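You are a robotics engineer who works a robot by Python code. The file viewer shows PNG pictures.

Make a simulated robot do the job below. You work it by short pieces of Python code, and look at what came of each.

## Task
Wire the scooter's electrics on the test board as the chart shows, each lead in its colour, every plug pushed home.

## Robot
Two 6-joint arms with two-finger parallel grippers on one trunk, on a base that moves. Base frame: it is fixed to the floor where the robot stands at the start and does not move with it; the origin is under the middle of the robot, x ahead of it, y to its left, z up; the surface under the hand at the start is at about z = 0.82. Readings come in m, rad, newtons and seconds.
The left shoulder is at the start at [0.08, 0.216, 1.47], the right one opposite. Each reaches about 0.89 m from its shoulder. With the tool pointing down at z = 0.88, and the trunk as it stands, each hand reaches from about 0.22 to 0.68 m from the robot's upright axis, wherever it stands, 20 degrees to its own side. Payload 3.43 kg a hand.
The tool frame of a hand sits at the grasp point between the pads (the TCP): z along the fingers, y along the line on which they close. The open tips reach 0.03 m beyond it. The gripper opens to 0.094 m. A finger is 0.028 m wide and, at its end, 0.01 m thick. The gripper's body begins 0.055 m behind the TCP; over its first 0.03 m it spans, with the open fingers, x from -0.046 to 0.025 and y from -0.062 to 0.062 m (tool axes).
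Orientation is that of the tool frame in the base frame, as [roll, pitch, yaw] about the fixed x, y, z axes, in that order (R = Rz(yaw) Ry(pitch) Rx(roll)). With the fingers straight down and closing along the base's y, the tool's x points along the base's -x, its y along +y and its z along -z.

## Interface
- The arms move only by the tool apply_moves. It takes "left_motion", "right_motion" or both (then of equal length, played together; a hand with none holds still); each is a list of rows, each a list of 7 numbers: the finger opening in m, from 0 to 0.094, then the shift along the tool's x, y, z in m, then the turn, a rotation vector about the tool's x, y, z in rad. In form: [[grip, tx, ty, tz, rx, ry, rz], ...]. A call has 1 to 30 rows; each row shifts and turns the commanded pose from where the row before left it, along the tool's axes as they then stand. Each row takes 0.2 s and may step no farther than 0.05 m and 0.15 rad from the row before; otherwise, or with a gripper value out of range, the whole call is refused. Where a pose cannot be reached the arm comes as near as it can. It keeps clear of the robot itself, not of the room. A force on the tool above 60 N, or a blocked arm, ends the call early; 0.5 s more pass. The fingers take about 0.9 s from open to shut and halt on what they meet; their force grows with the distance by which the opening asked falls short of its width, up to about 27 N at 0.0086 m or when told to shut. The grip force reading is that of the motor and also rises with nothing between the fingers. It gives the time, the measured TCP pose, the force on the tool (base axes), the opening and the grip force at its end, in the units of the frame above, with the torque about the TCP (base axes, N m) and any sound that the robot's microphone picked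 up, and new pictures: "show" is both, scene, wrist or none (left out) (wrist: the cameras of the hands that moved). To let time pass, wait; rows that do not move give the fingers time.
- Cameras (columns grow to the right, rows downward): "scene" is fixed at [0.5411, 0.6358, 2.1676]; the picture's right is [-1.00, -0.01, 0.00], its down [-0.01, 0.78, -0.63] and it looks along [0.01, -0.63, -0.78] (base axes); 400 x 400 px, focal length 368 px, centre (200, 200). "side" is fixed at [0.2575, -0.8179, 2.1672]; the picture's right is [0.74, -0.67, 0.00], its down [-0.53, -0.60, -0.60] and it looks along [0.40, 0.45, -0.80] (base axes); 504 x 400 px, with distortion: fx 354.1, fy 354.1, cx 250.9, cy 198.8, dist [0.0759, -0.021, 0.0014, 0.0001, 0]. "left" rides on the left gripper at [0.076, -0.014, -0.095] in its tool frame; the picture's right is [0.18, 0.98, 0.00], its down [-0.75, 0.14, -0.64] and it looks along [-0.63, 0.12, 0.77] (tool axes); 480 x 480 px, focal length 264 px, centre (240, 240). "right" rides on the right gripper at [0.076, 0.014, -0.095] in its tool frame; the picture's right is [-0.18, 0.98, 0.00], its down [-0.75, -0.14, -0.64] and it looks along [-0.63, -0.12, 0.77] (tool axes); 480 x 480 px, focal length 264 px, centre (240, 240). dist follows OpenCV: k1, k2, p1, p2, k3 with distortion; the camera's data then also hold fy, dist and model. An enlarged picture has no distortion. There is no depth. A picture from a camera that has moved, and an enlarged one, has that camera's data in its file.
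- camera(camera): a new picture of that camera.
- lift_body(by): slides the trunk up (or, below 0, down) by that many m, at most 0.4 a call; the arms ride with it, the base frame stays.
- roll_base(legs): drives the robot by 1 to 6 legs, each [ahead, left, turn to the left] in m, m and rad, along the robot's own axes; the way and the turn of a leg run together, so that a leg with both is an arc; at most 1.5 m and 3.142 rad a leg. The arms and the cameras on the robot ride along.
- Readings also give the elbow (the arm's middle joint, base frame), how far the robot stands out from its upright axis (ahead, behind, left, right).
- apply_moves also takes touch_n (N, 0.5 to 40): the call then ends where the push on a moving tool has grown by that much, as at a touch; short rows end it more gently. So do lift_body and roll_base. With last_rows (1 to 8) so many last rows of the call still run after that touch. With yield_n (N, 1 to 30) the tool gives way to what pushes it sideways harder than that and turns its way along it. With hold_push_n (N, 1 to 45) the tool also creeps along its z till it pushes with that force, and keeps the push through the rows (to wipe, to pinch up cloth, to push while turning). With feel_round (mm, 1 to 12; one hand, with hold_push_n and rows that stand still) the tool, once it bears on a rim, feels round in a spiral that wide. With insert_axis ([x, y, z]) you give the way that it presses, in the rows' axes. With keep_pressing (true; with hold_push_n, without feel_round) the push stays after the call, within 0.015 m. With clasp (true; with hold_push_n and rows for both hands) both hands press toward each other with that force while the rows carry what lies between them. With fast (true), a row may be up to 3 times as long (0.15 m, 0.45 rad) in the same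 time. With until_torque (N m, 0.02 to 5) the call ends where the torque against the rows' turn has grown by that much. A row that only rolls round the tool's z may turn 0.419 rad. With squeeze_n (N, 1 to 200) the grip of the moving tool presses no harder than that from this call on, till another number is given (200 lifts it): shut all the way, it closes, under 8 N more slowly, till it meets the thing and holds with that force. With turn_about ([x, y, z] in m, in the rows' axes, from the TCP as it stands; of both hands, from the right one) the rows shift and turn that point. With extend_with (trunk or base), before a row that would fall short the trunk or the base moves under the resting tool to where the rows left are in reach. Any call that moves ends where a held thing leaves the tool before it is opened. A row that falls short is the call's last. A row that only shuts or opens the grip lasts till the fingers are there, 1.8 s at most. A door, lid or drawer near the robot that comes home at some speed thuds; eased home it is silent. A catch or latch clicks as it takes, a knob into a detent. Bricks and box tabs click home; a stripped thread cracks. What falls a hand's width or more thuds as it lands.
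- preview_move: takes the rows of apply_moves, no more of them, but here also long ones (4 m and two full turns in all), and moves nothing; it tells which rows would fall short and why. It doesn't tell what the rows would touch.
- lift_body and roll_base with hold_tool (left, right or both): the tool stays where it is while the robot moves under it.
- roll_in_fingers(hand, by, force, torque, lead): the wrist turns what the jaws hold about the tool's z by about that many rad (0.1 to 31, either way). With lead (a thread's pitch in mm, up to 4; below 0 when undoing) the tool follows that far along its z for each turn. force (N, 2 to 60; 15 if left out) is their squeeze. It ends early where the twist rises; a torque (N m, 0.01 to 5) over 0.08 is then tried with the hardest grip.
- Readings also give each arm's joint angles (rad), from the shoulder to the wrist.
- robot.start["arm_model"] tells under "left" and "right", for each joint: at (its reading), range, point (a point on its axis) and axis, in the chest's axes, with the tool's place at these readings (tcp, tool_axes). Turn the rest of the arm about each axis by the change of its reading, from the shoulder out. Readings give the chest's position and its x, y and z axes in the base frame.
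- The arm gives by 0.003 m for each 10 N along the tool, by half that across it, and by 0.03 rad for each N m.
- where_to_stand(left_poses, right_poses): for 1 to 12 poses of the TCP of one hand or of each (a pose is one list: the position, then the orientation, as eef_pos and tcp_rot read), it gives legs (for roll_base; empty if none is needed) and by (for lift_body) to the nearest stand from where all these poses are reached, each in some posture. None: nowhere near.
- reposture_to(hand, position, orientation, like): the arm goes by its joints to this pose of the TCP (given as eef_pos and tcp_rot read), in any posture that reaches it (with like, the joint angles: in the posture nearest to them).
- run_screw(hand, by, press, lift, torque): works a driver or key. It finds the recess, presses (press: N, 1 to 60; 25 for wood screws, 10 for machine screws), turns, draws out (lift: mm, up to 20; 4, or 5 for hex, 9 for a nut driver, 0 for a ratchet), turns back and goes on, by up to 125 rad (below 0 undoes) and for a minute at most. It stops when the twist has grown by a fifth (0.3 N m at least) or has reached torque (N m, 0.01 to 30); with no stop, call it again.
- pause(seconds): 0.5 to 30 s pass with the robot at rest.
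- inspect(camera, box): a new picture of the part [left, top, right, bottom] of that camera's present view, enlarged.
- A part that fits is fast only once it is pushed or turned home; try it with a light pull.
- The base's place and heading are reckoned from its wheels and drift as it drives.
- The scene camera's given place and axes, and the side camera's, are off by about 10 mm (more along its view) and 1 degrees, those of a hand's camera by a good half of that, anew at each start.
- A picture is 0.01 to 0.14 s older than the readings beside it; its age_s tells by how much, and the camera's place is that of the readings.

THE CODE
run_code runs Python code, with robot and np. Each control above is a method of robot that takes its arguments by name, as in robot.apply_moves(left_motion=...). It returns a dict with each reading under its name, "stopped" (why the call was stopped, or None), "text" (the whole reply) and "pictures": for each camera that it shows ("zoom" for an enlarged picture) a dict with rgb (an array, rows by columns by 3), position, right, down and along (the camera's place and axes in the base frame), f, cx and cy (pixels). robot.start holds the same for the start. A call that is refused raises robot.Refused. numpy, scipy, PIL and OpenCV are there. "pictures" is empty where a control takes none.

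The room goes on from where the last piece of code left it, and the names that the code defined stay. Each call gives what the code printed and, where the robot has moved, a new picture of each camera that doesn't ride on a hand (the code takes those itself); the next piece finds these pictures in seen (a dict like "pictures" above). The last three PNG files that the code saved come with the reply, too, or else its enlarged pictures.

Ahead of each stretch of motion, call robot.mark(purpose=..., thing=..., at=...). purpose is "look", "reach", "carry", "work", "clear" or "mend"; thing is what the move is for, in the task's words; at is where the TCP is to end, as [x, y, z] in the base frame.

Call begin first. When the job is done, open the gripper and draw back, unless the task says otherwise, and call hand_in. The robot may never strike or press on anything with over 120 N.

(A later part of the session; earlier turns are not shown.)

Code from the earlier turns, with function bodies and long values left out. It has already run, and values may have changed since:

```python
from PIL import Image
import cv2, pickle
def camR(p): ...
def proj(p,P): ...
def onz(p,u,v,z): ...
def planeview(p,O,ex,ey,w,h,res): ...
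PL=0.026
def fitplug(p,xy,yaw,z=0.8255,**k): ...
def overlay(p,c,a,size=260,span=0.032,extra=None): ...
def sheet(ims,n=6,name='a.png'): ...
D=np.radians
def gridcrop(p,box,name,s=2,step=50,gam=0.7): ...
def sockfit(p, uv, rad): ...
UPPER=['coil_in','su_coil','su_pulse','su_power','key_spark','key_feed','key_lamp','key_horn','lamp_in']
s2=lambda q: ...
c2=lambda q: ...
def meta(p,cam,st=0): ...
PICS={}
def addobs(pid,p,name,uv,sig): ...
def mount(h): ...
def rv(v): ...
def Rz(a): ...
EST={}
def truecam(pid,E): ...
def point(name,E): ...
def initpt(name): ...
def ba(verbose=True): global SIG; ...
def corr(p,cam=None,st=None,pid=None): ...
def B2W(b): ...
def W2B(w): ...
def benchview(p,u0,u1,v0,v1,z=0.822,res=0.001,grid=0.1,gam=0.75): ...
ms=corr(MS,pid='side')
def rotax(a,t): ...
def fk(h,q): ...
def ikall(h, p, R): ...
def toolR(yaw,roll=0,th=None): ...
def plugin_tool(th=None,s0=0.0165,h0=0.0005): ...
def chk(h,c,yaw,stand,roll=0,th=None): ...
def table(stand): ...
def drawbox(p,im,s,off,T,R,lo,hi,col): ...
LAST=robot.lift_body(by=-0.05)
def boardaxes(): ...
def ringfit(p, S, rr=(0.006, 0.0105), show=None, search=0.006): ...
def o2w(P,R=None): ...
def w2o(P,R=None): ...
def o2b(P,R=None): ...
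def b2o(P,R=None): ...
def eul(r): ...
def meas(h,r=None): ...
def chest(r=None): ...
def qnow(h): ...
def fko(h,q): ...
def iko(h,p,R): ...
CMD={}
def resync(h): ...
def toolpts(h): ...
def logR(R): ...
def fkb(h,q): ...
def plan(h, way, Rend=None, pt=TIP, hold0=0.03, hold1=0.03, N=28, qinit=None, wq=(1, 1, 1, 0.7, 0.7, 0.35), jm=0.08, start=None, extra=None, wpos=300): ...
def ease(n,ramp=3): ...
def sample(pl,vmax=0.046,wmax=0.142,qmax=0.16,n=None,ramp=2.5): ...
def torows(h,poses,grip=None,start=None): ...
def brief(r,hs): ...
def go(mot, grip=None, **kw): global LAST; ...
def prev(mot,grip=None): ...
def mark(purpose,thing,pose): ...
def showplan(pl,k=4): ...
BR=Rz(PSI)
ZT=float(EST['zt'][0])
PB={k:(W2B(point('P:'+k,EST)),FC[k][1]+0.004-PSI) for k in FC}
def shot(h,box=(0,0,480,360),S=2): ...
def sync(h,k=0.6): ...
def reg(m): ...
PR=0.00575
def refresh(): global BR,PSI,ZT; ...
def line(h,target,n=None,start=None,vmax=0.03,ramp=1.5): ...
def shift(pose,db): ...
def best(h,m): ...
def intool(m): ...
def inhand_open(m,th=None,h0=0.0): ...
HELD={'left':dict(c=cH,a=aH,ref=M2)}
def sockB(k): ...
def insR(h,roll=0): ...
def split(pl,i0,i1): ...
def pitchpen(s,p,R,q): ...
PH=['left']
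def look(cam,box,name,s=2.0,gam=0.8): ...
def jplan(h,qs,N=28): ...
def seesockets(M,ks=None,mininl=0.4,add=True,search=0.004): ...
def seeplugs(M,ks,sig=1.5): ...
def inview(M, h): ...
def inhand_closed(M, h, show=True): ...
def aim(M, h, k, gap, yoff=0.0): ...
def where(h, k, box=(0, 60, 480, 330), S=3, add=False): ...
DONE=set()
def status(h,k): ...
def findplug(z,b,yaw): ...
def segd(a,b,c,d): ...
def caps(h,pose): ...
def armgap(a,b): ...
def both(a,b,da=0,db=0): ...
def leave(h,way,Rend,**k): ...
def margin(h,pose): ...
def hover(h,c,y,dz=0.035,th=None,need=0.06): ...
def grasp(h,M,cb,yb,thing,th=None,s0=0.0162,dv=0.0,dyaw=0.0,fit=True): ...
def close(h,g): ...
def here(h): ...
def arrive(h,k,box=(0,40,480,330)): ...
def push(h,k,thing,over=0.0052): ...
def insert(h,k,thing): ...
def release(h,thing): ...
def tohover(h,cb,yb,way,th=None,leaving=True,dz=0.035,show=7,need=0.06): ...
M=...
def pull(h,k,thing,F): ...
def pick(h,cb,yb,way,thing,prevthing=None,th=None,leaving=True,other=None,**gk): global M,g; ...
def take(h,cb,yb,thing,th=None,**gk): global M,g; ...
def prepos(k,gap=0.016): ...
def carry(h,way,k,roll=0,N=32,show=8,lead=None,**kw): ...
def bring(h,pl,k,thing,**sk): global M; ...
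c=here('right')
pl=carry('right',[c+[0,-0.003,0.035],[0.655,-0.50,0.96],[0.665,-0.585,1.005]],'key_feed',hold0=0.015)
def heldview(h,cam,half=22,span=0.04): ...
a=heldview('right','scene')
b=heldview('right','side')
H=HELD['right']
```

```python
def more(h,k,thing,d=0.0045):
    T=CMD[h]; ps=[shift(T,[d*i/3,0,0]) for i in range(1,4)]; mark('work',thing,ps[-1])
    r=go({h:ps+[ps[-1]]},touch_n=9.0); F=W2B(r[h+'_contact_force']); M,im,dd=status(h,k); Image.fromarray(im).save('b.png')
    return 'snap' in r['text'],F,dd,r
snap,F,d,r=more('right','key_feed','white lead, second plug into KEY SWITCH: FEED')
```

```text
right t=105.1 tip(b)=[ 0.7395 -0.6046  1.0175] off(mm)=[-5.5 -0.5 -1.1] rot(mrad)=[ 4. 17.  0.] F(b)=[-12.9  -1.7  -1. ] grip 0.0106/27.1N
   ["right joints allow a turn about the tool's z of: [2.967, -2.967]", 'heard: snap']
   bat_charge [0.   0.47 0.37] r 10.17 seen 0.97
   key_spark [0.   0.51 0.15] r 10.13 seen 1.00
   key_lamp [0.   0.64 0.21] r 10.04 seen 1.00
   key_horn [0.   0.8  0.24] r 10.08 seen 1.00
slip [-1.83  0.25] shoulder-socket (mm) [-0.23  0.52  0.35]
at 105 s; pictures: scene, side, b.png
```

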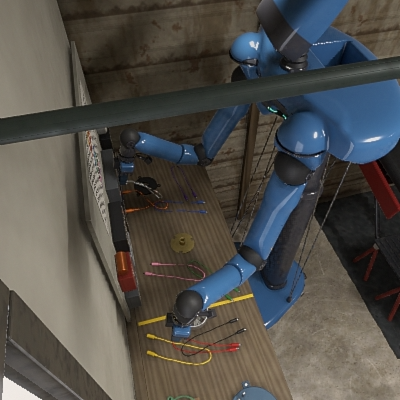

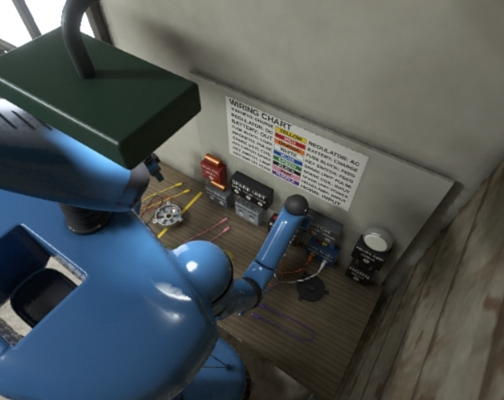

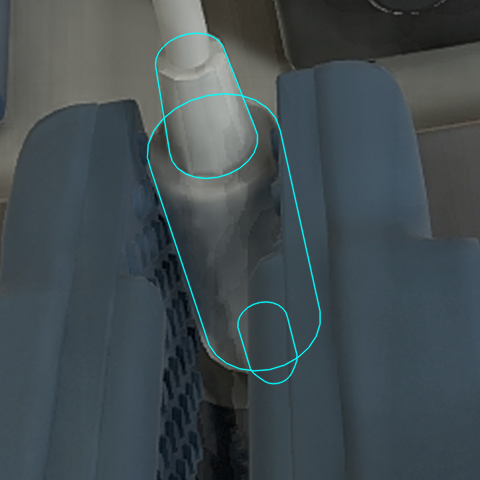

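```python
F,d=pull('right','key_feed','white lead, second plug into KEY SWITCH: FEED',F)
if F[0]>1.8: DONE.add('key_feed')
def push(h,k,thing,over=0.0072):
    H=HELD[h]; T=aim(H['M'],h,k,0.0125,H['y']); n=9; step=(0.0125-0.0007+over-np.clip(H['dx'],-0.002,0))/n
    ps=[T]+[shift(T,[step*i,0,0]) for i in range(1,n+1)]
    mark('work',thing,shift(T,[0.0118,0,0])); r=go({h:ps},touch_n=18.0); F=W2B(r[h+'_contact_force'])
    M,im,d=status(h,k); Image.fromarray(im).save('c.png')
    return 'snap' in r['text'],F,d,r
zc=look('scene',[150,150,216,216],'a.png',2); ims=[]
for k in('purple1','purple2','blue1','blue2'):
    c,y,im=findplug(zc,*PB[k]); print(k,c,np.degrees(y)); ims.append(im); PB[k]=(c,y)
sheet(ims,4,'b.png')
```

```text
right t=106.2 tip(b)=[ 0.7395 -0.6046  1.0172] off(mm)=[ 1.6 -0.1 -1.3] rot(mrad)=[ 3. -1. -2.] F(b)=[ 2.9 -3.5 -1. ] grip 0.0106/27.7N
   ["right joints allow a turn about the tool's z of: [2.967, -2.967]"]
   key_spark [0.   0.07 0.35] r 10.11 seen 1.00
   key_lamp [0.   0.29 0.34] r 10.03 seen 1.00
   key_horn [0.   0.48 0.34] r 10.06 seen 1.00
slip [-1.5   0.18] shoulder-socket (mm) [0.05 0.45 0.08]
purple1 [ 0.471  -0.6137  0.8252] 98.61555143776825
purple2 [ 0.4274 -0.6203  0.8252] 98.60854495285072
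blue1 [ 0.4155 -0.5093  0.8252] 158.81551048147634
blue2 [ 0.4113 -0.566   0.8252] 168.42012623499792
at 106 s; pictures: scene, side, a.png, b.png
```

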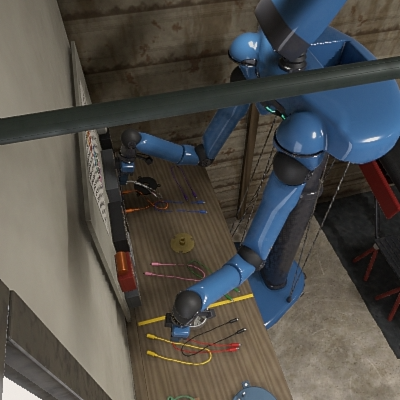

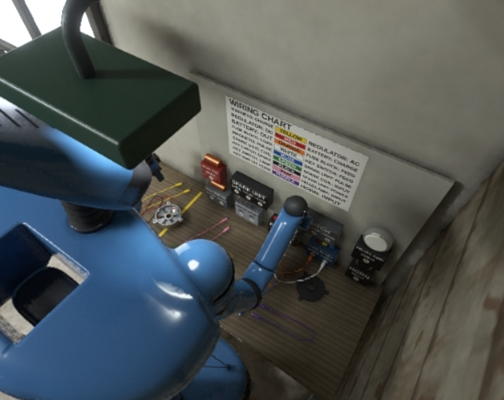

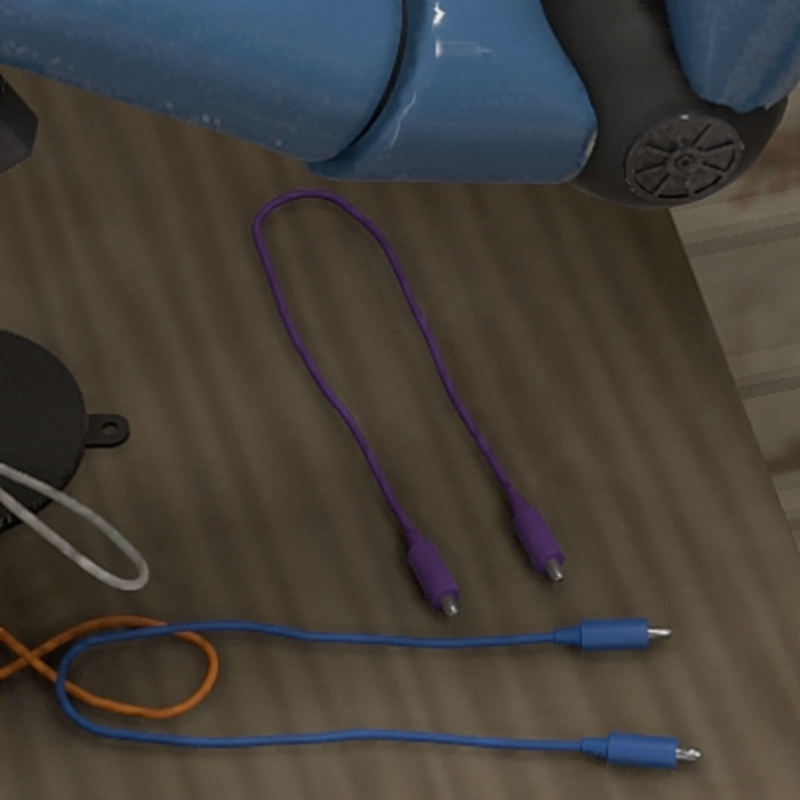

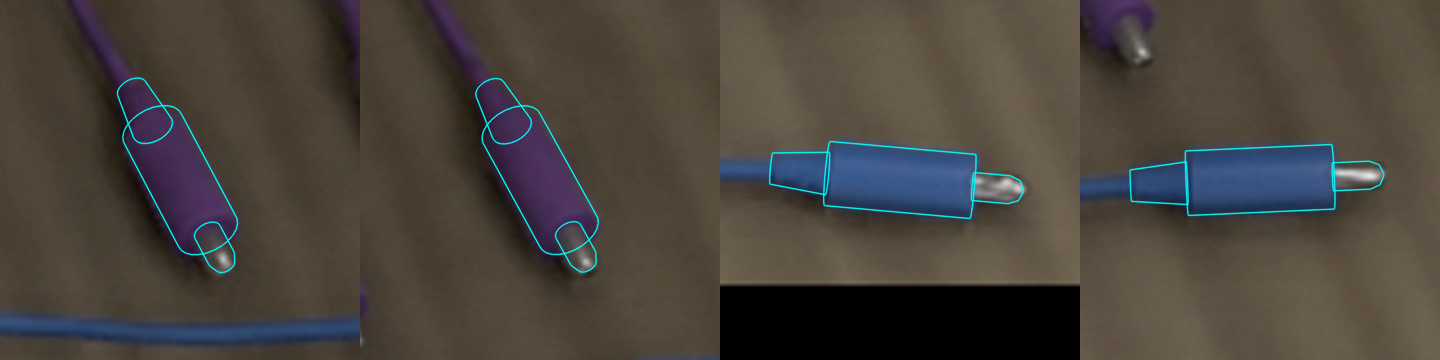

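```python
im=planeview(ms,B2W([0.753,-0.76,1.20]),-BR[:,1],[0,0,-1],0.22,0.38,0.0005); im=(255*(im/255.)**0.7).astype(np.uint8).copy()
for z in np.arange(0.85,1.2,0.05): cv2.putText(im,'%.2f'%z,(2,int((1.2-z)/0.0005)+4),0,0.4,(255,255,0)); cv2.line(im,(35,int((1.2-z)/0.0005)),(60,int((1.2-z)/0.0005)),(255,255,0),1)
im2=planeview(ms,B2W([0.753,-0.07,1.20]),-BR[:,1],[0,0,-1],0.40,0.38,0.0005); im2=(255*(im2/255.)**0.7).astype(np.uint8)
Image.fromarray(np.hstack([im,im2])).save('a.png')
z=look('scene',[84,112,150,178],'b.png',2.2,0.55)
for p_ in([0.753,-0.87,1.082],[0.753,-0.87,1.13],[0.803,-0.87,1.13],[0.753,-0.87,0.96]): print(p_,proj(z,B2W(p_))*2.2)
```

```text
[0.753, -0.87, 1.082] [336.2631 243.1978]
[0.753, -0.87, 1.13] [308.0581 129.1219]
[0.803, -0.87, 1.13] [153.3662 154.3522]
[0.753, -0.87, 0.96] [402.5118 511.1432]
at 106 s; pictures: a.png, b.png
```

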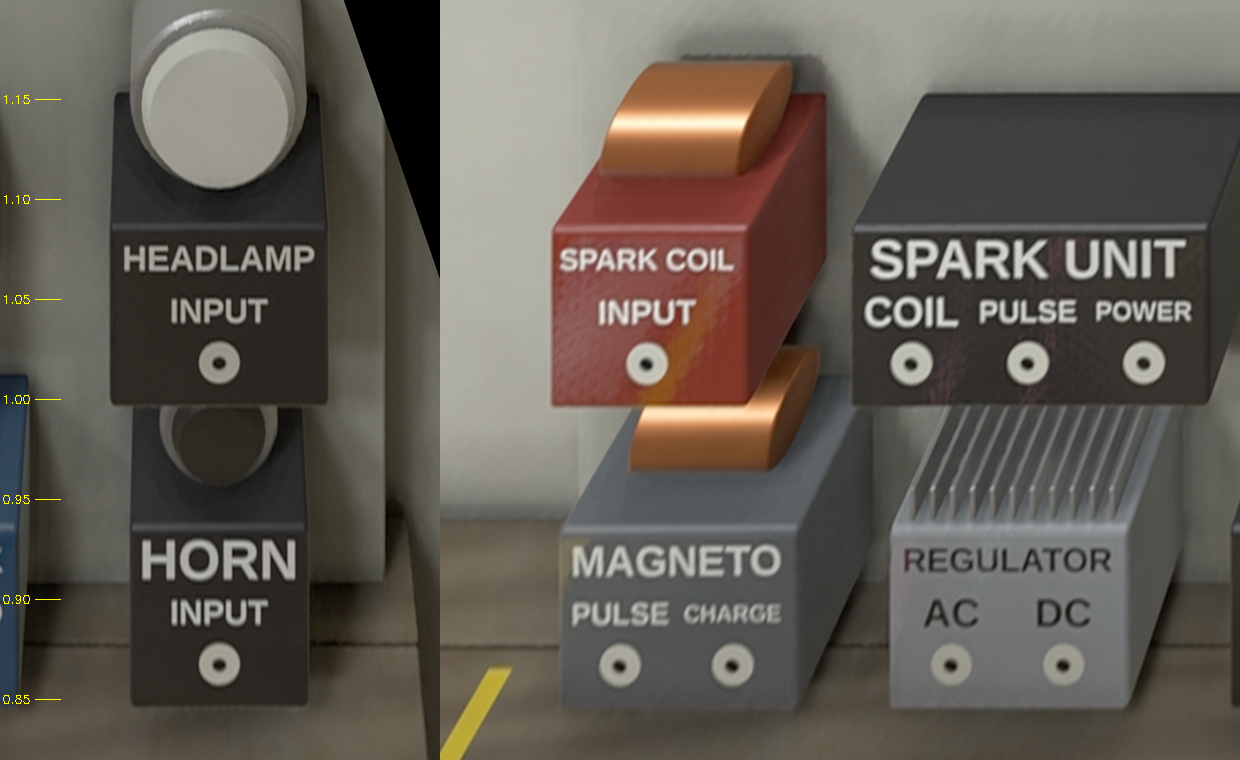

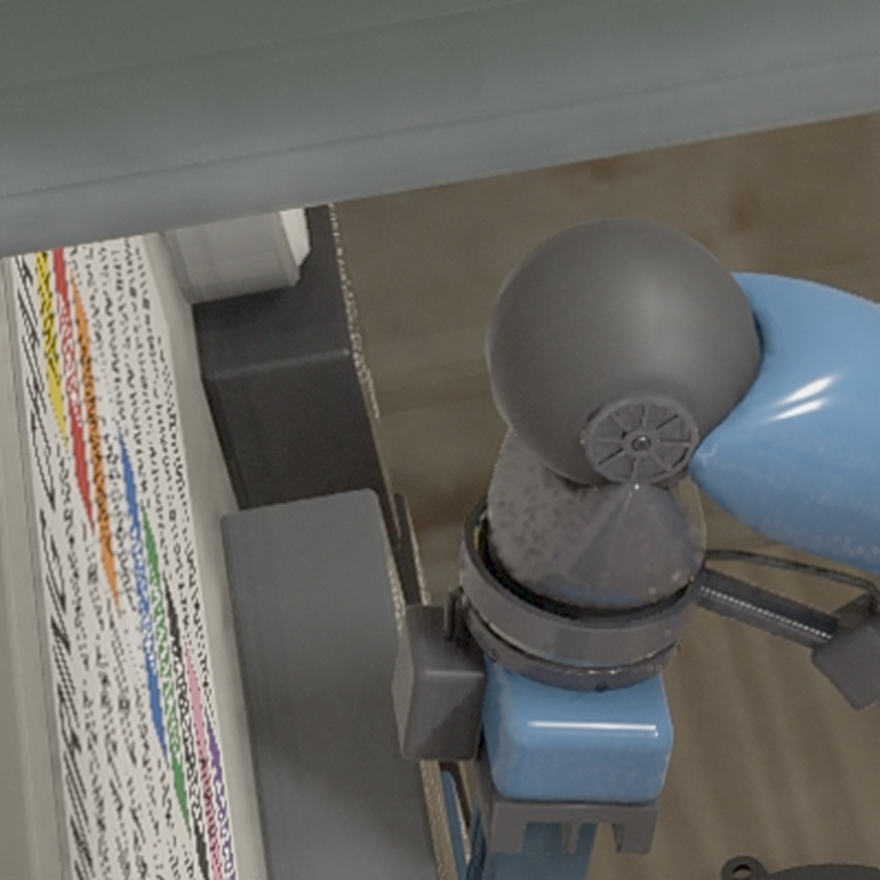

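```python
cA,yA=PB['purple1']
pick('right',cA,yA,[[0.62,-0.595,1.04],[0.52,-0.61,0.96]],'purple lead, first plug','white lead, second plug',s0=0.017)
zs=look('side',[270,200,354,266],'c.png',2)
```

```text
plan right: len 0.40 err 0.000 jm 0.06 end q [ 0.32 -0.26  2.02  0.28 -1.89 -1.99]
16
preview: every row is in reach
 right t=107.6 tip(b)=[ 0.7385 -0.6051  1.0182] off(mm)=[ 0.6 -0.5 -0.3] rot(mrad)=[ 3. -1. -2.] F(b)=[ 0.4 -0.5  0. ] grip 0.0297/0.0N
   ["right joints allow a turn about the tool's z of: [2.967, -2.967]"]
 right t=111.2 tip(b)=[ 0.471  -0.6209  0.8591] off(mm)=[-1.2 -0.5  0.5] rot(mrad)=[ 2. -4. -1.] F(b)=[ 1.   0.9 -0.5] grip 0.0297/0.1N
   ["right joints allow a turn about the tool's z of: [4.887, -0.873]"]
   reg_dc [0.   0.12 0.99] r 10.12 seen 1.00
plug [ 0.4712 -0.6135  0.8253] 98.8 moved [0.1 0.2 0. ] 0.2
margin 0.223
 right t=113.7 tip(b)=[ 0.4738 -0.616   0.8236] off(mm)=[2.  0.9 4. ] rot(mrad)=[ 4. -4.  3.] F(b)=[ 0.1 -0.   0.2] grip 0.0296/0.1N
   ["right joints allow a turn about the tool's z of: [4.887, -0.873]", "stopped in row 10 (right hand): the force on the tool changed by as much as was asked; the commanded pose now lies on the row's line, as far along as the tool got"]
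corner above bench (mm) -0.17
seat [ 0.93  0.4  -0.26]
 right t=114.7 tip(b)=[ 0.4738 -0.616   0.8236] off(mm)=[ 0.1 -0.   0. ] rot(mrad)=[-0.  2.  1.] F(b)=[-1.3 -0.9  2.1] grip 0.0101/26.8N
   ["right joints allow a turn about the tool's z of: [4.887, -0.873]"]
after closing [-0.1  0. ]
at 115 s; pictures: scene, side, b.png, a.png, c.png
```

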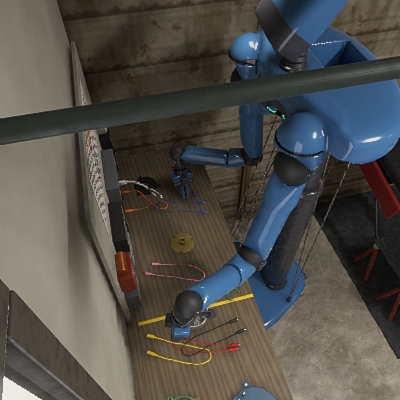

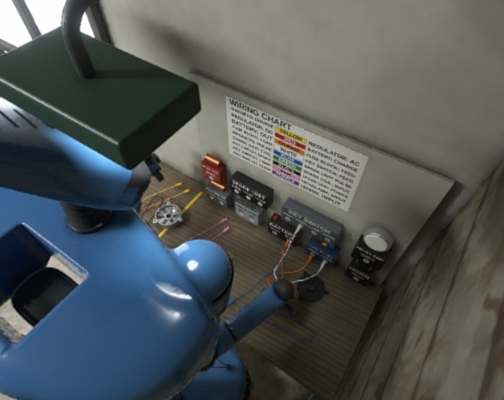

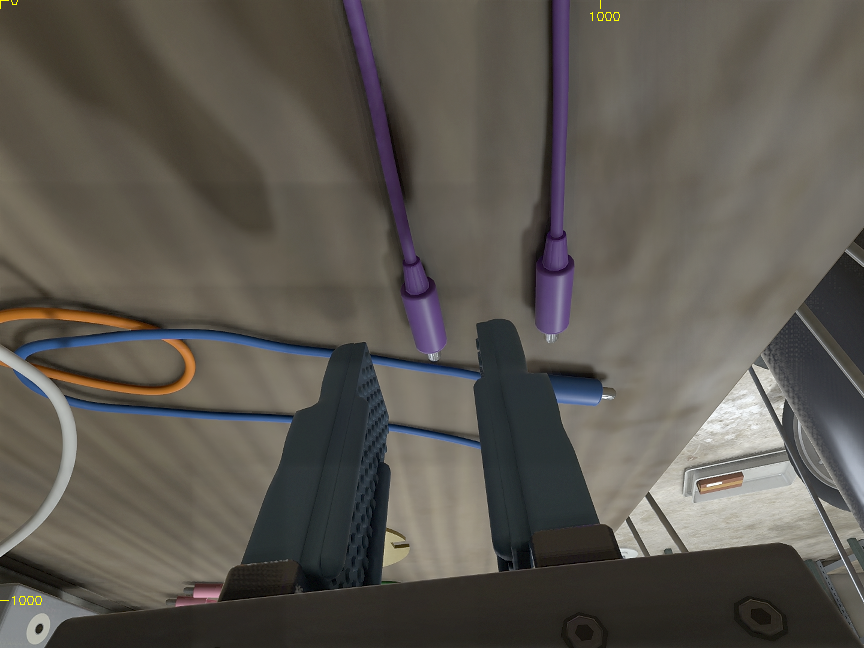

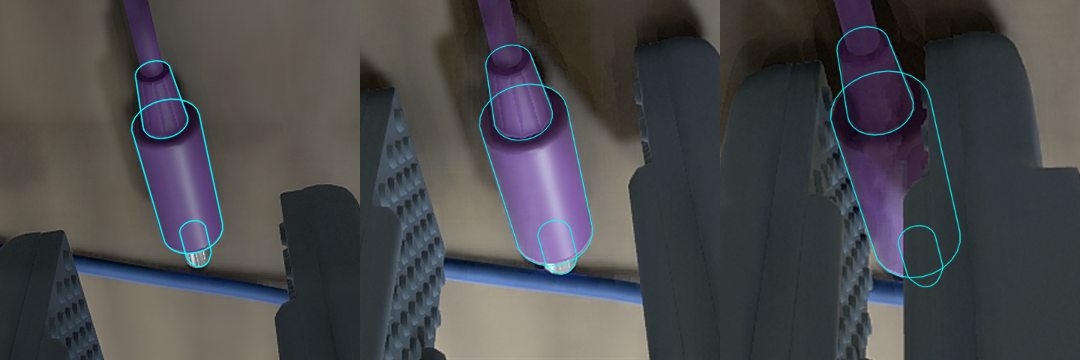

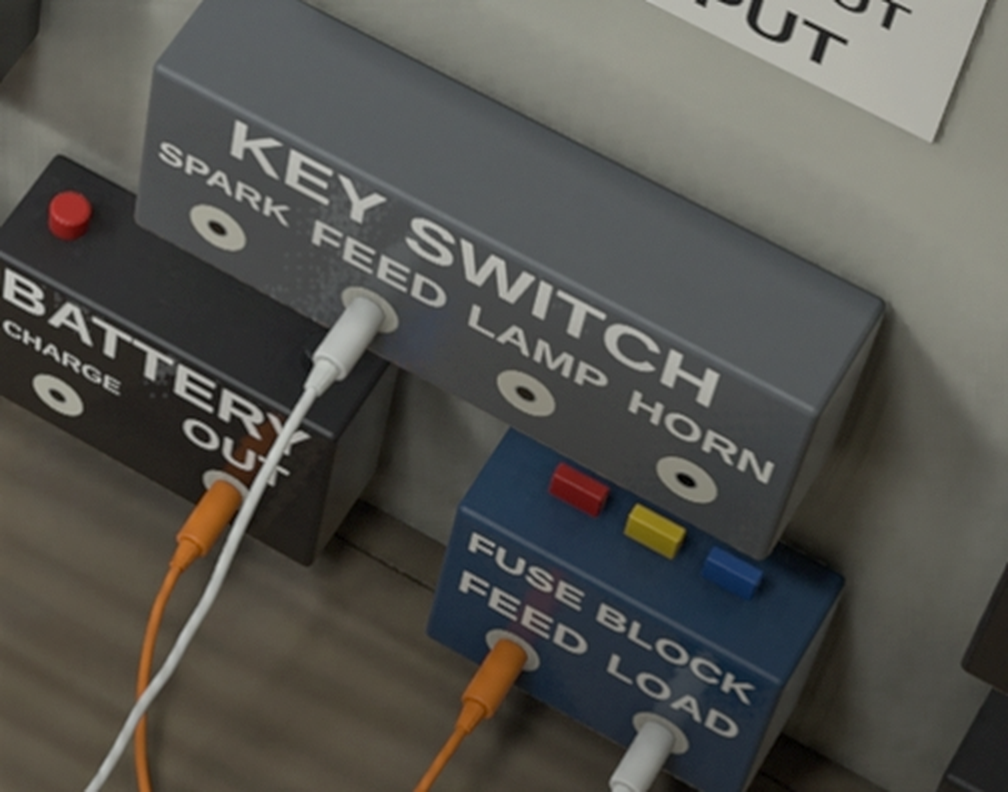

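```python
c=here('right'); pl=carry('right',[c+[0.001,-0.004,0.035],[0.51,-0.69,0.96],[0.58,-0.81,0.975],[0.66,-0.865,0.92]],'horn_in',hold0=0.015)
bring('right',pl,'horn_in','purple lead, first plug')
zc=look('scene',[115,135,215,235],'b.png',2.2)
```

```text
plan right: len 0.51 err 0.000 jm 0.08 end q [ 0.55  0.41  1.24  0.16 -1.4  -0.58]
   tip [ 0.474 -0.616  0.824] z [-0.04  0.29 -0.96] x [ 0.15 -0.94 -0.3 ] q [ 0.3  -0.25  1.9   0.27 -1.78 -2.02] elb [ 0.18 -0.58  1.06]
   tip [ 0.493 -0.662  0.937] z [ 0.19  0.22 -0.96] x [-0.19 -0.95 -0.26] q [ 0.47 -0.26  2.27  0.31 -1.93 -1.73] elb [ 0.18 -0.57  1.06]
   tip [ 0.546 -0.768  0.971] z [ 0.3   0.04 -0.95] x [-0.67 -0.7  -0.24] q [ 0.61 -0.07  2.2   0.23 -1.9  -1.32] elb [ 0.24 -0.61  1.06]
   tip [ 0.626 -0.853  0.946] z [ 0.31 -0.02 -0.95] x [-0.91 -0.29 -0.29] q [ 0.64  0.18  1.82  0.17 -1.74 -0.9 ] elb [ 0.31 -0.66  1.07]
   tip [ 0.72  -0.869  0.866] z [ 0.29  0.   -0.96] x [-0.96 -0.   -0.29] q [ 0.55  0.41  1.24  0.16 -1.4  -0.58] elb [ 0.38 -0.7   1.1 ]
17
preview: every row is in reach
 right t=118.6 tip(b)=[ 0.7174 -0.8698  0.8659] off(mm)=[-2.3 -1.  -0.2] rot(mrad)=[-3.  4. -3.] F(b)=[-1.3 -0.5 -0.4] grip 0.0101/27.0N
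   ["right joints allow a turn about the tool's z of: [3.491, -2.269]"]
slip [-0.59 -0.48] shoulder-socket [-18.86  -2.12  -0.09] axis [ 1.    -0.003 -0.003] sig [0.6 0.6 0.6]
at 119 s; pictures: scene, side, a.png, b.png
```

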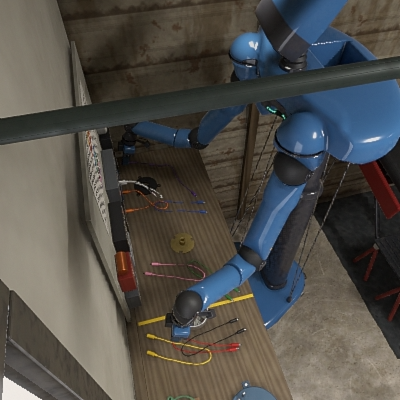

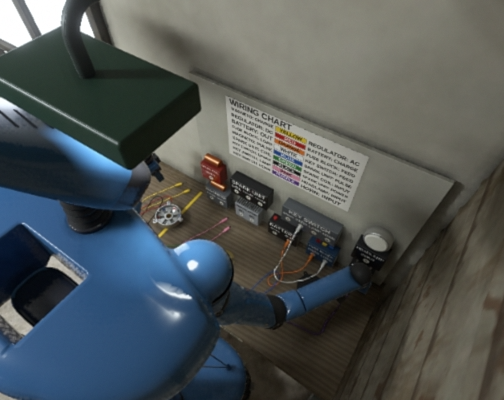

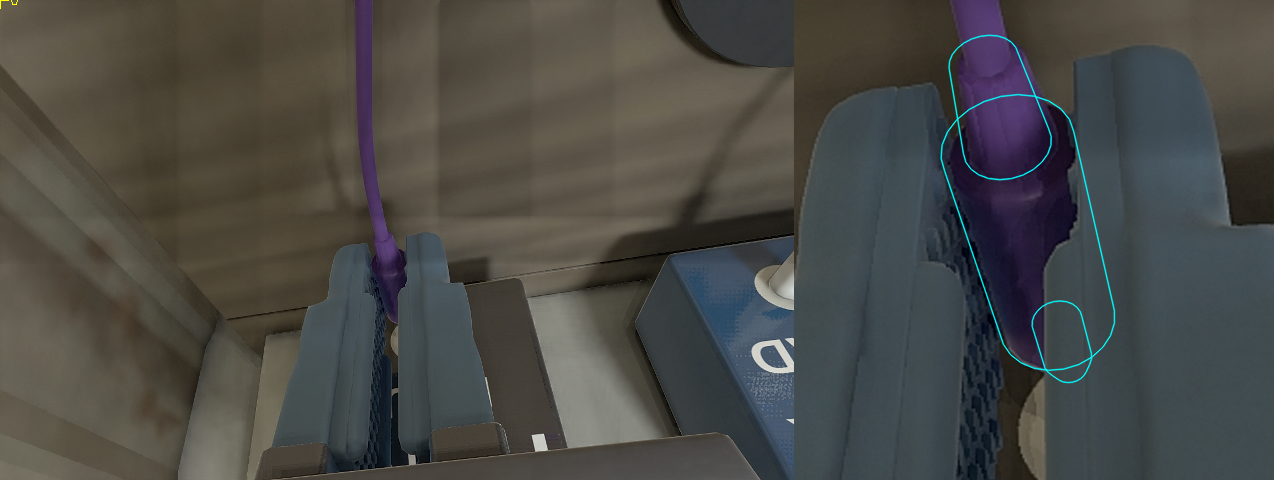

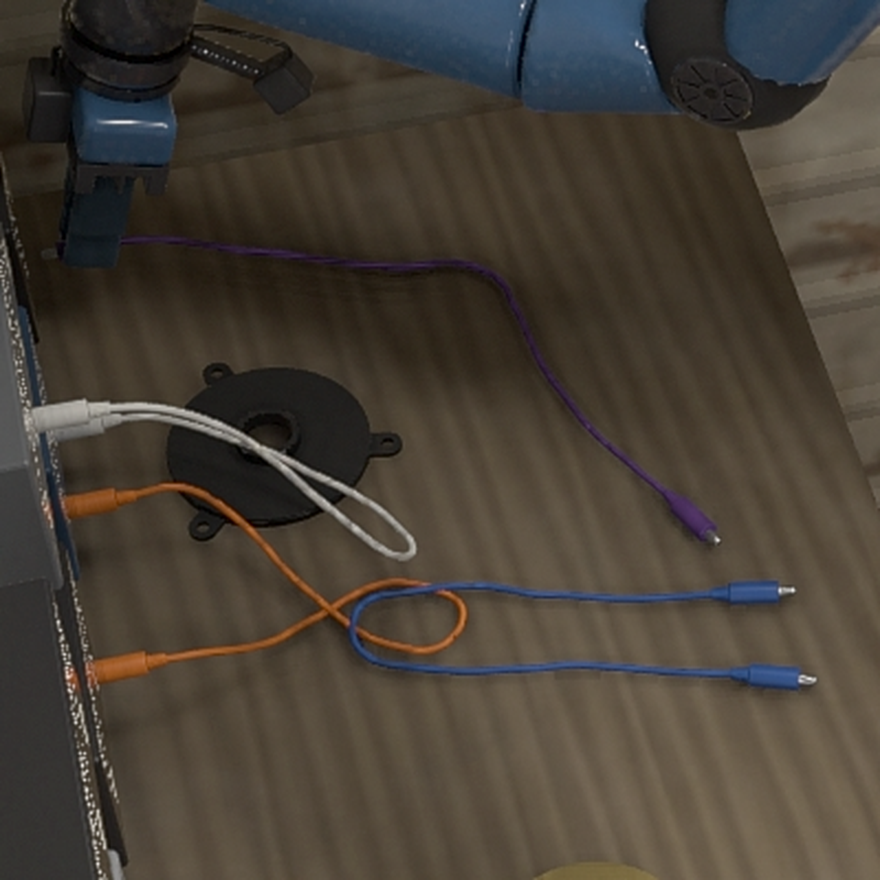

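```python
def ringpart(p,S,R0=0.0101):
    # known radius, centre from whatever part of the rim shows
    n,v=boardaxes(); h=0.016; res=0.0001
    im=planeview(p,S+v*h+[0,0,h],-v,[0,0,-1],2*h+1e-9,2*h+1e-9,res)
    g=cv2.GaussianBlur(im[...,0].astype(np.float32),(0,0),1.5); gx=cv2.Sobel(g,cv2.CV_32F,1,0)/8; gy=cv2.Sobel(g,cv2.CV_32F,0,1)/8; mag=np.hypot(gx,gy)
    t=np.arange(240)*2*np.pi/240; r=R0/res; best=[]
    for dx in np.arange(-30,30.1,1):
        for dy in np.arange(-30,30.1,1):
            X=(159.5+dx+r*np.cos(t)).astype(np.float32)[None];Y=(159.5+dy+r*np.sin(t)).astype(np.float32)[None]
            a=-(cv2.remap(gx,X,Y,1)*np.cos(t)+cv2.remap(gy,X,Y,1)*np.sin(t)); m=cv2.remap(mag,X,Y,1)+1e-3
            best.append(((a*np.clip(a/m,0,1)**30).sum(),dx,dy))
    s,dx,dy=max(best); im=(255*(im/255.)**0.7).astype(np.uint8)
    cv2.circle(im,(int((159.5+dx)*16),int((159.5+dy)*16)),int(r*16),(255,0,0),1,cv2.LINE_AA,4); cv2.circle(im,(int(159.5*16),int(159.5*16)),int(r*16),(0,255,255),1,cv2.LINE_AA,4)
    return S-v*dx*res-[0,0,dy*res],s,cv2.resize(im,(640,640))
M=HELD['right']['M']; p=corr(M,pid=M['pid']); ims=[]; CC={}
for k in('horn_in','fuse_load'):
    S=point('S:'+k,EST); C,s,im=ringpart(p,S); print(k,W2B(C-S)*1000,s); ims.append(im); CC[k]=C
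sheet(ims,2,'a.png')
```

```text
horn_in [-0.   0.5  0.5] 574.0537546062221
fuse_load [-0.   0.4  0.2] 2155.0685230532354
at 119 s; pictures: a.png
```

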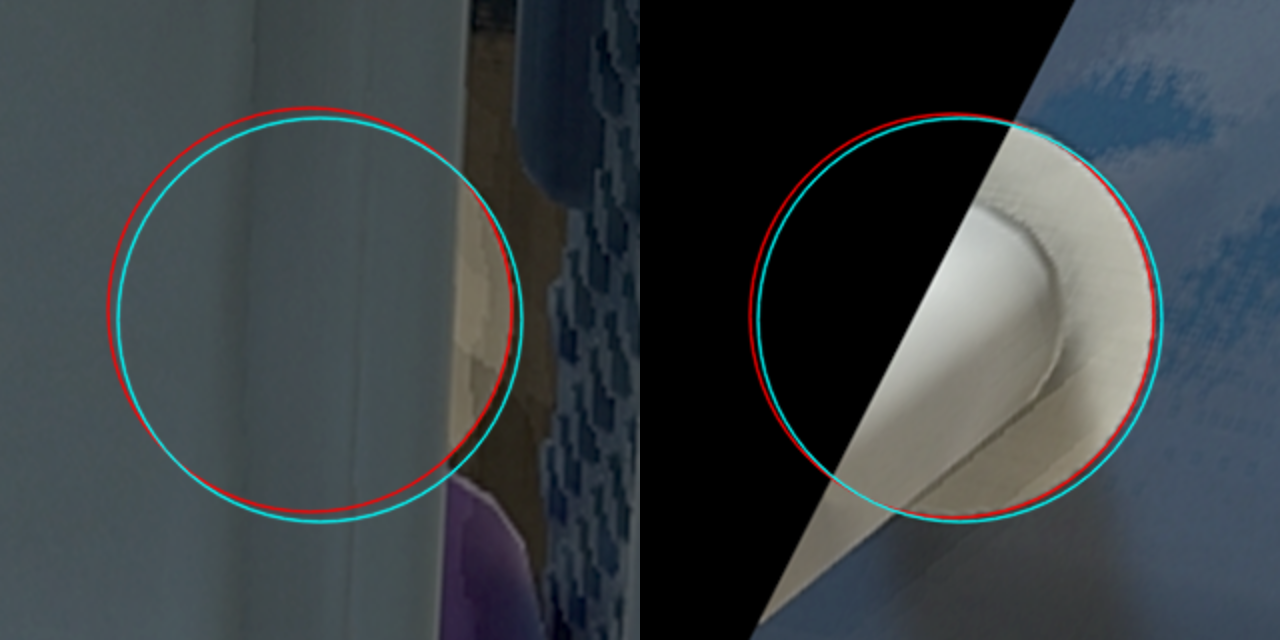

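```python
for k,C in CC.items(): addobs(M['pid'],M,'S:'+k,proj(p,C),2.0)
ba(False); refresh(); HELD['right']['y']=0.0001
def insert(h,k,thing):
    HELD[h]['y']=float(np.clip(HELD[h]['y'],-0.0001,0.00025))
    snap,F,d,r=push(h,k,thing)
    if not snap and not r['stopped'] and d[0]>-6.5: snap,F,d,r=more(h,k,thing,0.004)
    if snap:
        F,d=pull(h,k,thing,F); ok=F[0]>1.5
        if ok: DONE.add(k)
        print('HOLDS' if ok else 'NOT PROVEN')
        return ok
    print('NO SNAP'); return False
insert('right','horn_in','purple lead, first plug into HORN: INPUT')
zc=look('scene',[160,160,226,226],'a.png',2)
c0=W2B(onz(zc,0,0,ZT+PR))
cB,yB,im=findplug(zc,(0.425,-0.623),D(115)); print(cB,np.degrees(yB)); Image.fromarray(im).save('b.png')
```

```text
right t=120.8 tip(b)=[ 0.736  -0.8675  0.8671] off(mm)=[-7.5 -0.3  0.9] rot(mrad)=[-2. 18.  1.] F(b)=[-14.4  -1.8   0.3] grip 0.0101/27.2N
   ["right joints allow a turn about the tool's z of: [3.491, -2.443]", 'heard: snap']
slip [-0.85 -0.23] shoulder-socket (mm) [-0.21  0.26  0.35]
 right t=121.9 tip(b)=[ 0.736  -0.8675  0.8669] off(mm)=[0.3 0.2 0.5] rot(mrad)=[-5.  1.  3.] F(b)=[ 2.2 -0.1 -1.8] grip 0.0101/27.2N
   ["right joints allow a turn about the tool's z of: [3.491, -2.443]"]
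slip [-0.85 -0.24] shoulder-socket (mm) [-0.85 -0.36  0.26]
HOLDS
[ 0.4324 -0.6284  0.8253] 120.24059539506322
at 122 s; pictures: scene, side, c.png, a.png, b.png
```

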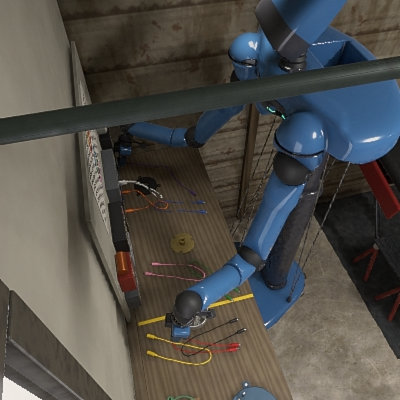

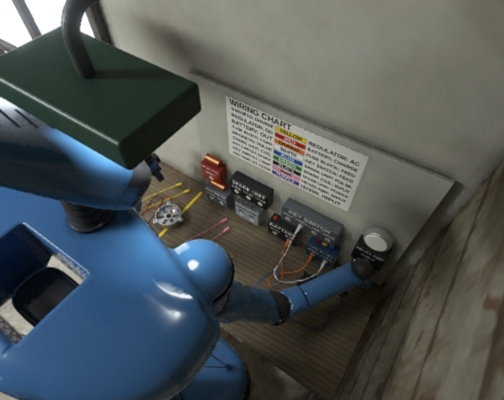

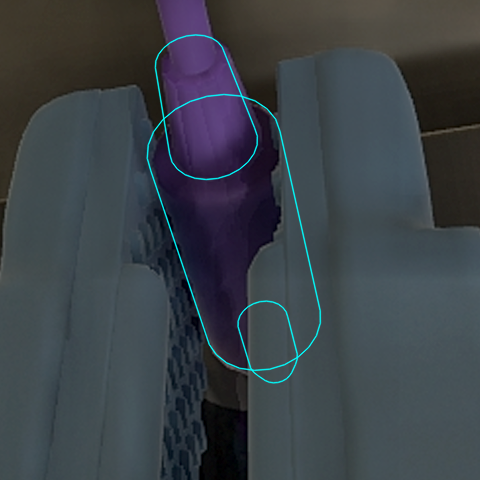

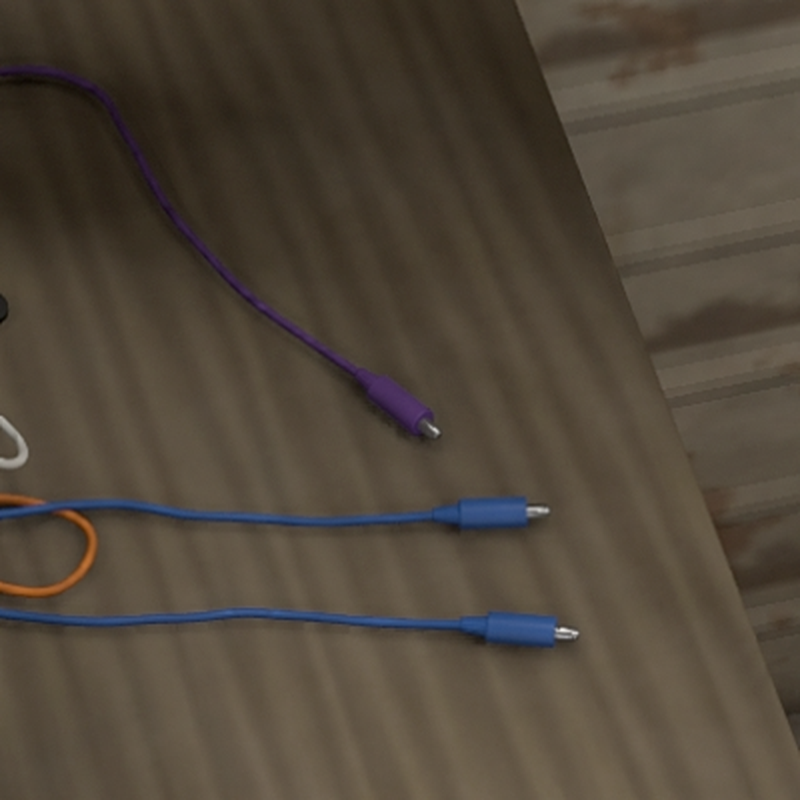

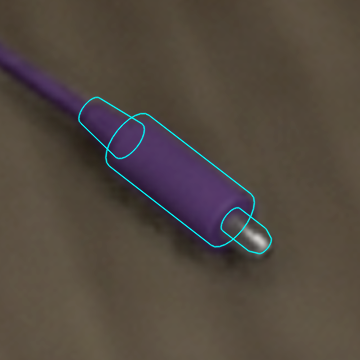

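```python
ok=pick('right',cB,yB,[[0.62,-0.835,0.935],[0.49,-0.70,0.915]],'purple lead, second plug','purple lead, first plug',s0=0.017)
if ok:
    Image.open('a.png').save('c.png')
    c=here('right'); pl=carry('right',[c+[0.002,-0.004,0.035],[0.49,-0.69,0.95],[0.60,-0.725,1.005]],'key_horn',hold0=0.015,show=0)
    bring('right',pl,'key_horn','purple lead, second plug')
```

```text
plan right: len 0.45 err 0.000 jm 0.05 end q [ 0.32 -0.31  2.07  0.16 -1.94 -2.39]
19
preview: every row is in reach
 right t=122.7 tip(b)=[ 0.7344 -0.8675  0.8687] off(mm)=[-1.3  0.2  2.3] rot(mrad)=[-5.  1.  2.] F(b)=[-0.2 -0.4  0.6] grip 0.0307/0.0N
   ["right joints allow a turn about the tool's z of: [3.491, -2.443]"]
 right t=127.0 tip(b)=[ 0.4352 -0.634   0.8587] off(mm)=[-0.7  0.4 -0.1] rot(mrad)=[ 0. -2. -2.] F(b)=[-0.1  0.1 -0.5] grip 0.0307/0.1N
   ["right joints allow a turn about the tool's z of: [5.411, -0.524]"]
plug [ 0.4325 -0.627   0.8253] 119.6 moved [0.1 1.4 0. ] -0.7
margin 0.134
 right t=130.1 tip(b)=[ 0.4332 -0.6299  0.8252] off(mm)=[-0.9  0.3  5.6] rot(mrad)=[-1.  2.  1.] F(b)=[-1.1 -0.4  1. ] grip 0.0306/0.1N
   ["right joints allow a turn about the tool's z of: [5.411, -0.524]", "stopped in row 13 (right hand): the force on the tool changed by as much as was asked; the commanded pose now lies on the row's line, as far along as the tool got"]
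corner above bench (mm) 0.57
seat [-0.08  0.17 -0.1 ]
 right t=130.8 tip(b)=[ 0.4336 -0.6298  0.8252] off(mm)=[0.3 0.1 0. ] rot(mrad)=[0. 0. 0.] F(b)=[1.3 0.5 1.6] grip 0.0108/26.8N
   ["right joints allow a turn about the tool's z of: [5.411, -0.524]"]
after closing [0.39 0.02]
plan right: len 0.41 err 0.000 jm 0.08 end q [ 0.25  0.33  1.85  0.08 -1.9  -0.24]
18
preview: every row is in reach
 right t=134.9 tip(b)=[ 0.7201 -0.7161  1.0159] off(mm)=[-0.8  1.4 -1. ] rot(mrad)=[-2. -4.  5.] F(b)=[ 0.4 -0.4  0.4] grip 0.0108/26.9N
   ["right joints allow a turn about the tool's z of: [3.142, -2.618]"]
   bat_out [-0.    0.35  0.61] r 10.08 seen 0.75
   key_feed [-0.    0.36 -0.29] r 10.06 seen 0.76
   key_lamp [-0.    0.44 -0.3 ] r 10.03 seen 1.00
   fuse_feed [0.   0.63 0.56] r 10.04 seen 0.76
   lamp_in [ 0.    1.17 -0.38] r 10.06 seen 1.00
   horn_in [-0.    0.93  0.61] r 10.09 seen 0.78
slip [-0.47 -0.22] shoulder-socket [-18.05   0.15  -0.66] axis [1.    0.005 0.004] sig [0.33 0.35 0.32]
at 135 s; pictures: scene, side, b.png, c.png, a.png
```

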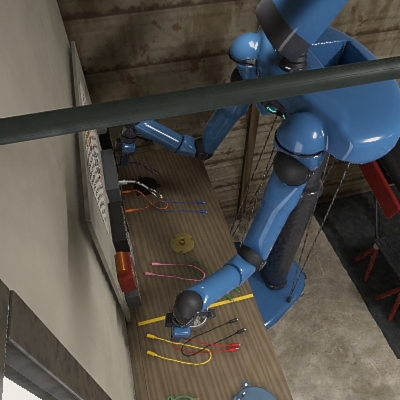

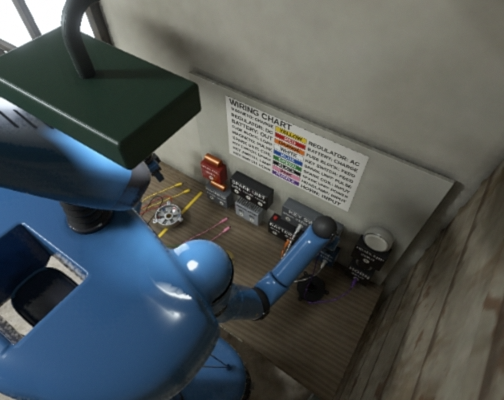

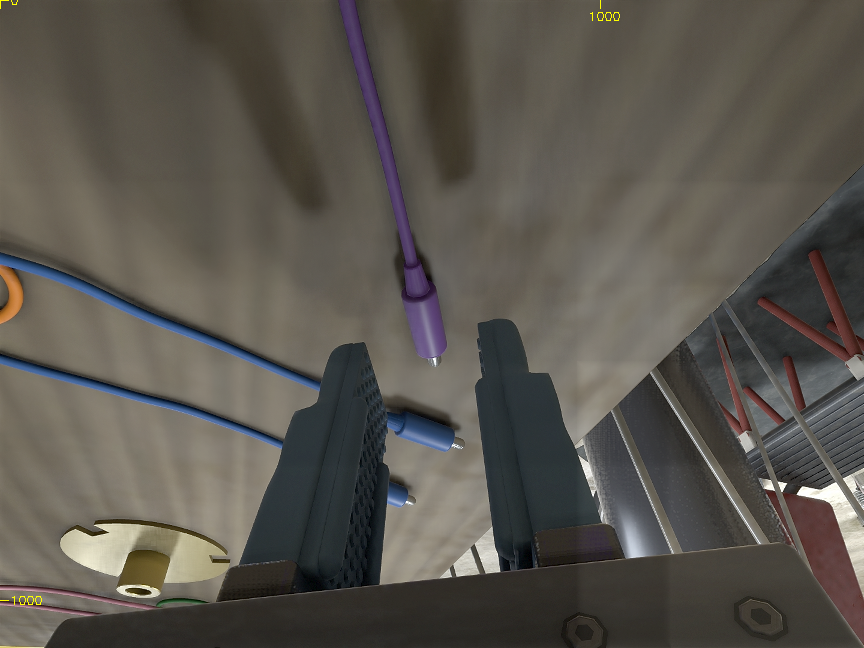

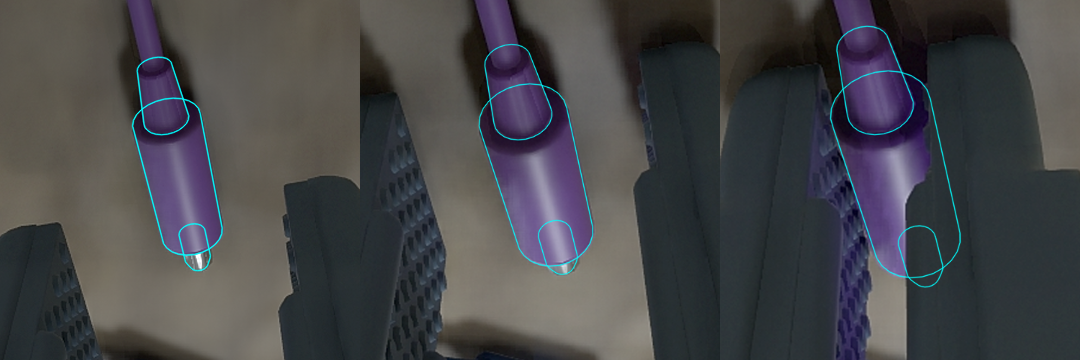

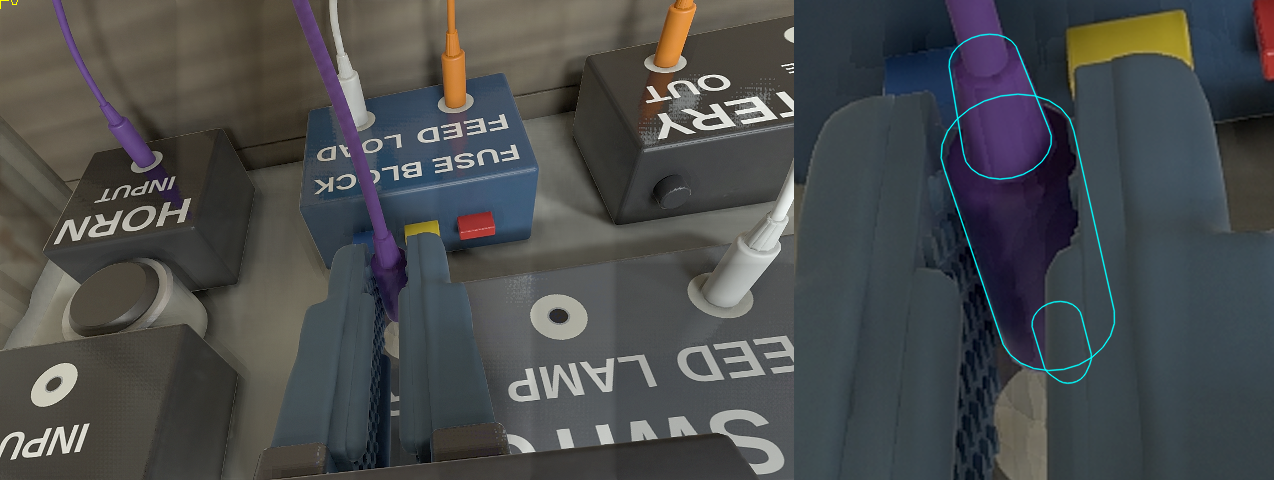

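```python
insert('right','key_horn','purple lead, second plug into KEY SWITCH: HORN')
zc=look('scene',[115,150,255,310],'a.png',2.5); ims=[]
Image.fromarray(benchview(zc,0.33,0.78,-0.75,-0.05,res=0.0006,grid=0.05)).save('b.png')
for k in('pink1','pink2'):
    c,y,im=findplug(zc,*PB[k]); print(k,c,np.degrees(y)); PB[k]=(c,y)
```

```text
right t=137.3 tip(b)=[ 0.7369 -0.718   1.0173] off(mm)=[-7.5 -1.   0.4] rot(mrad)=[ 5. 19.  1.] F(b)=[-16.2   1.4   1.3] grip 0.0108/27.0N
   ["right joints allow a turn about the tool's z of: [3.142, -2.793]", 'heard: snap']
   key_lamp [-0.   -0.66 -0.04] r 10.08 seen 1.00
   lamp_in [-0.   -1.07  0.02] r 10.12 seen 0.80
slip [-0.26 -0.14] shoulder-socket (mm) [-0.33 -0.27  0.16]
 right t=138.4 tip(b)=[ 0.7368 -0.7181  1.0171] off(mm)=[ 1.1 -1.4 -0.2] rot(mrad)=[3. 7. 3.] F(b)=[-0.9  1.7 -1.3] grip 0.0108/27.0N
   ["right joints allow a turn about the tool's z of: [3.142, -2.793]"]
   key_lamp [ 0.   -0.38 -0.25] r 10.09 seen 1.00
   lamp_in [-0.   -0.79 -0.25] r 10.11 seen 0.79
slip [-0.36 -0.15] shoulder-socket (mm) [-0.47 -0.31 -0.02]
NOT PROVEN
pink1 [ 0.7077 -0.2634  0.8253] -22.87761410297605
pink2 [ 0.6744 -0.2999  0.8253] -16.101016248683102
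at 138 s; pictures: scene, side, c.png, a.png, b.png
```

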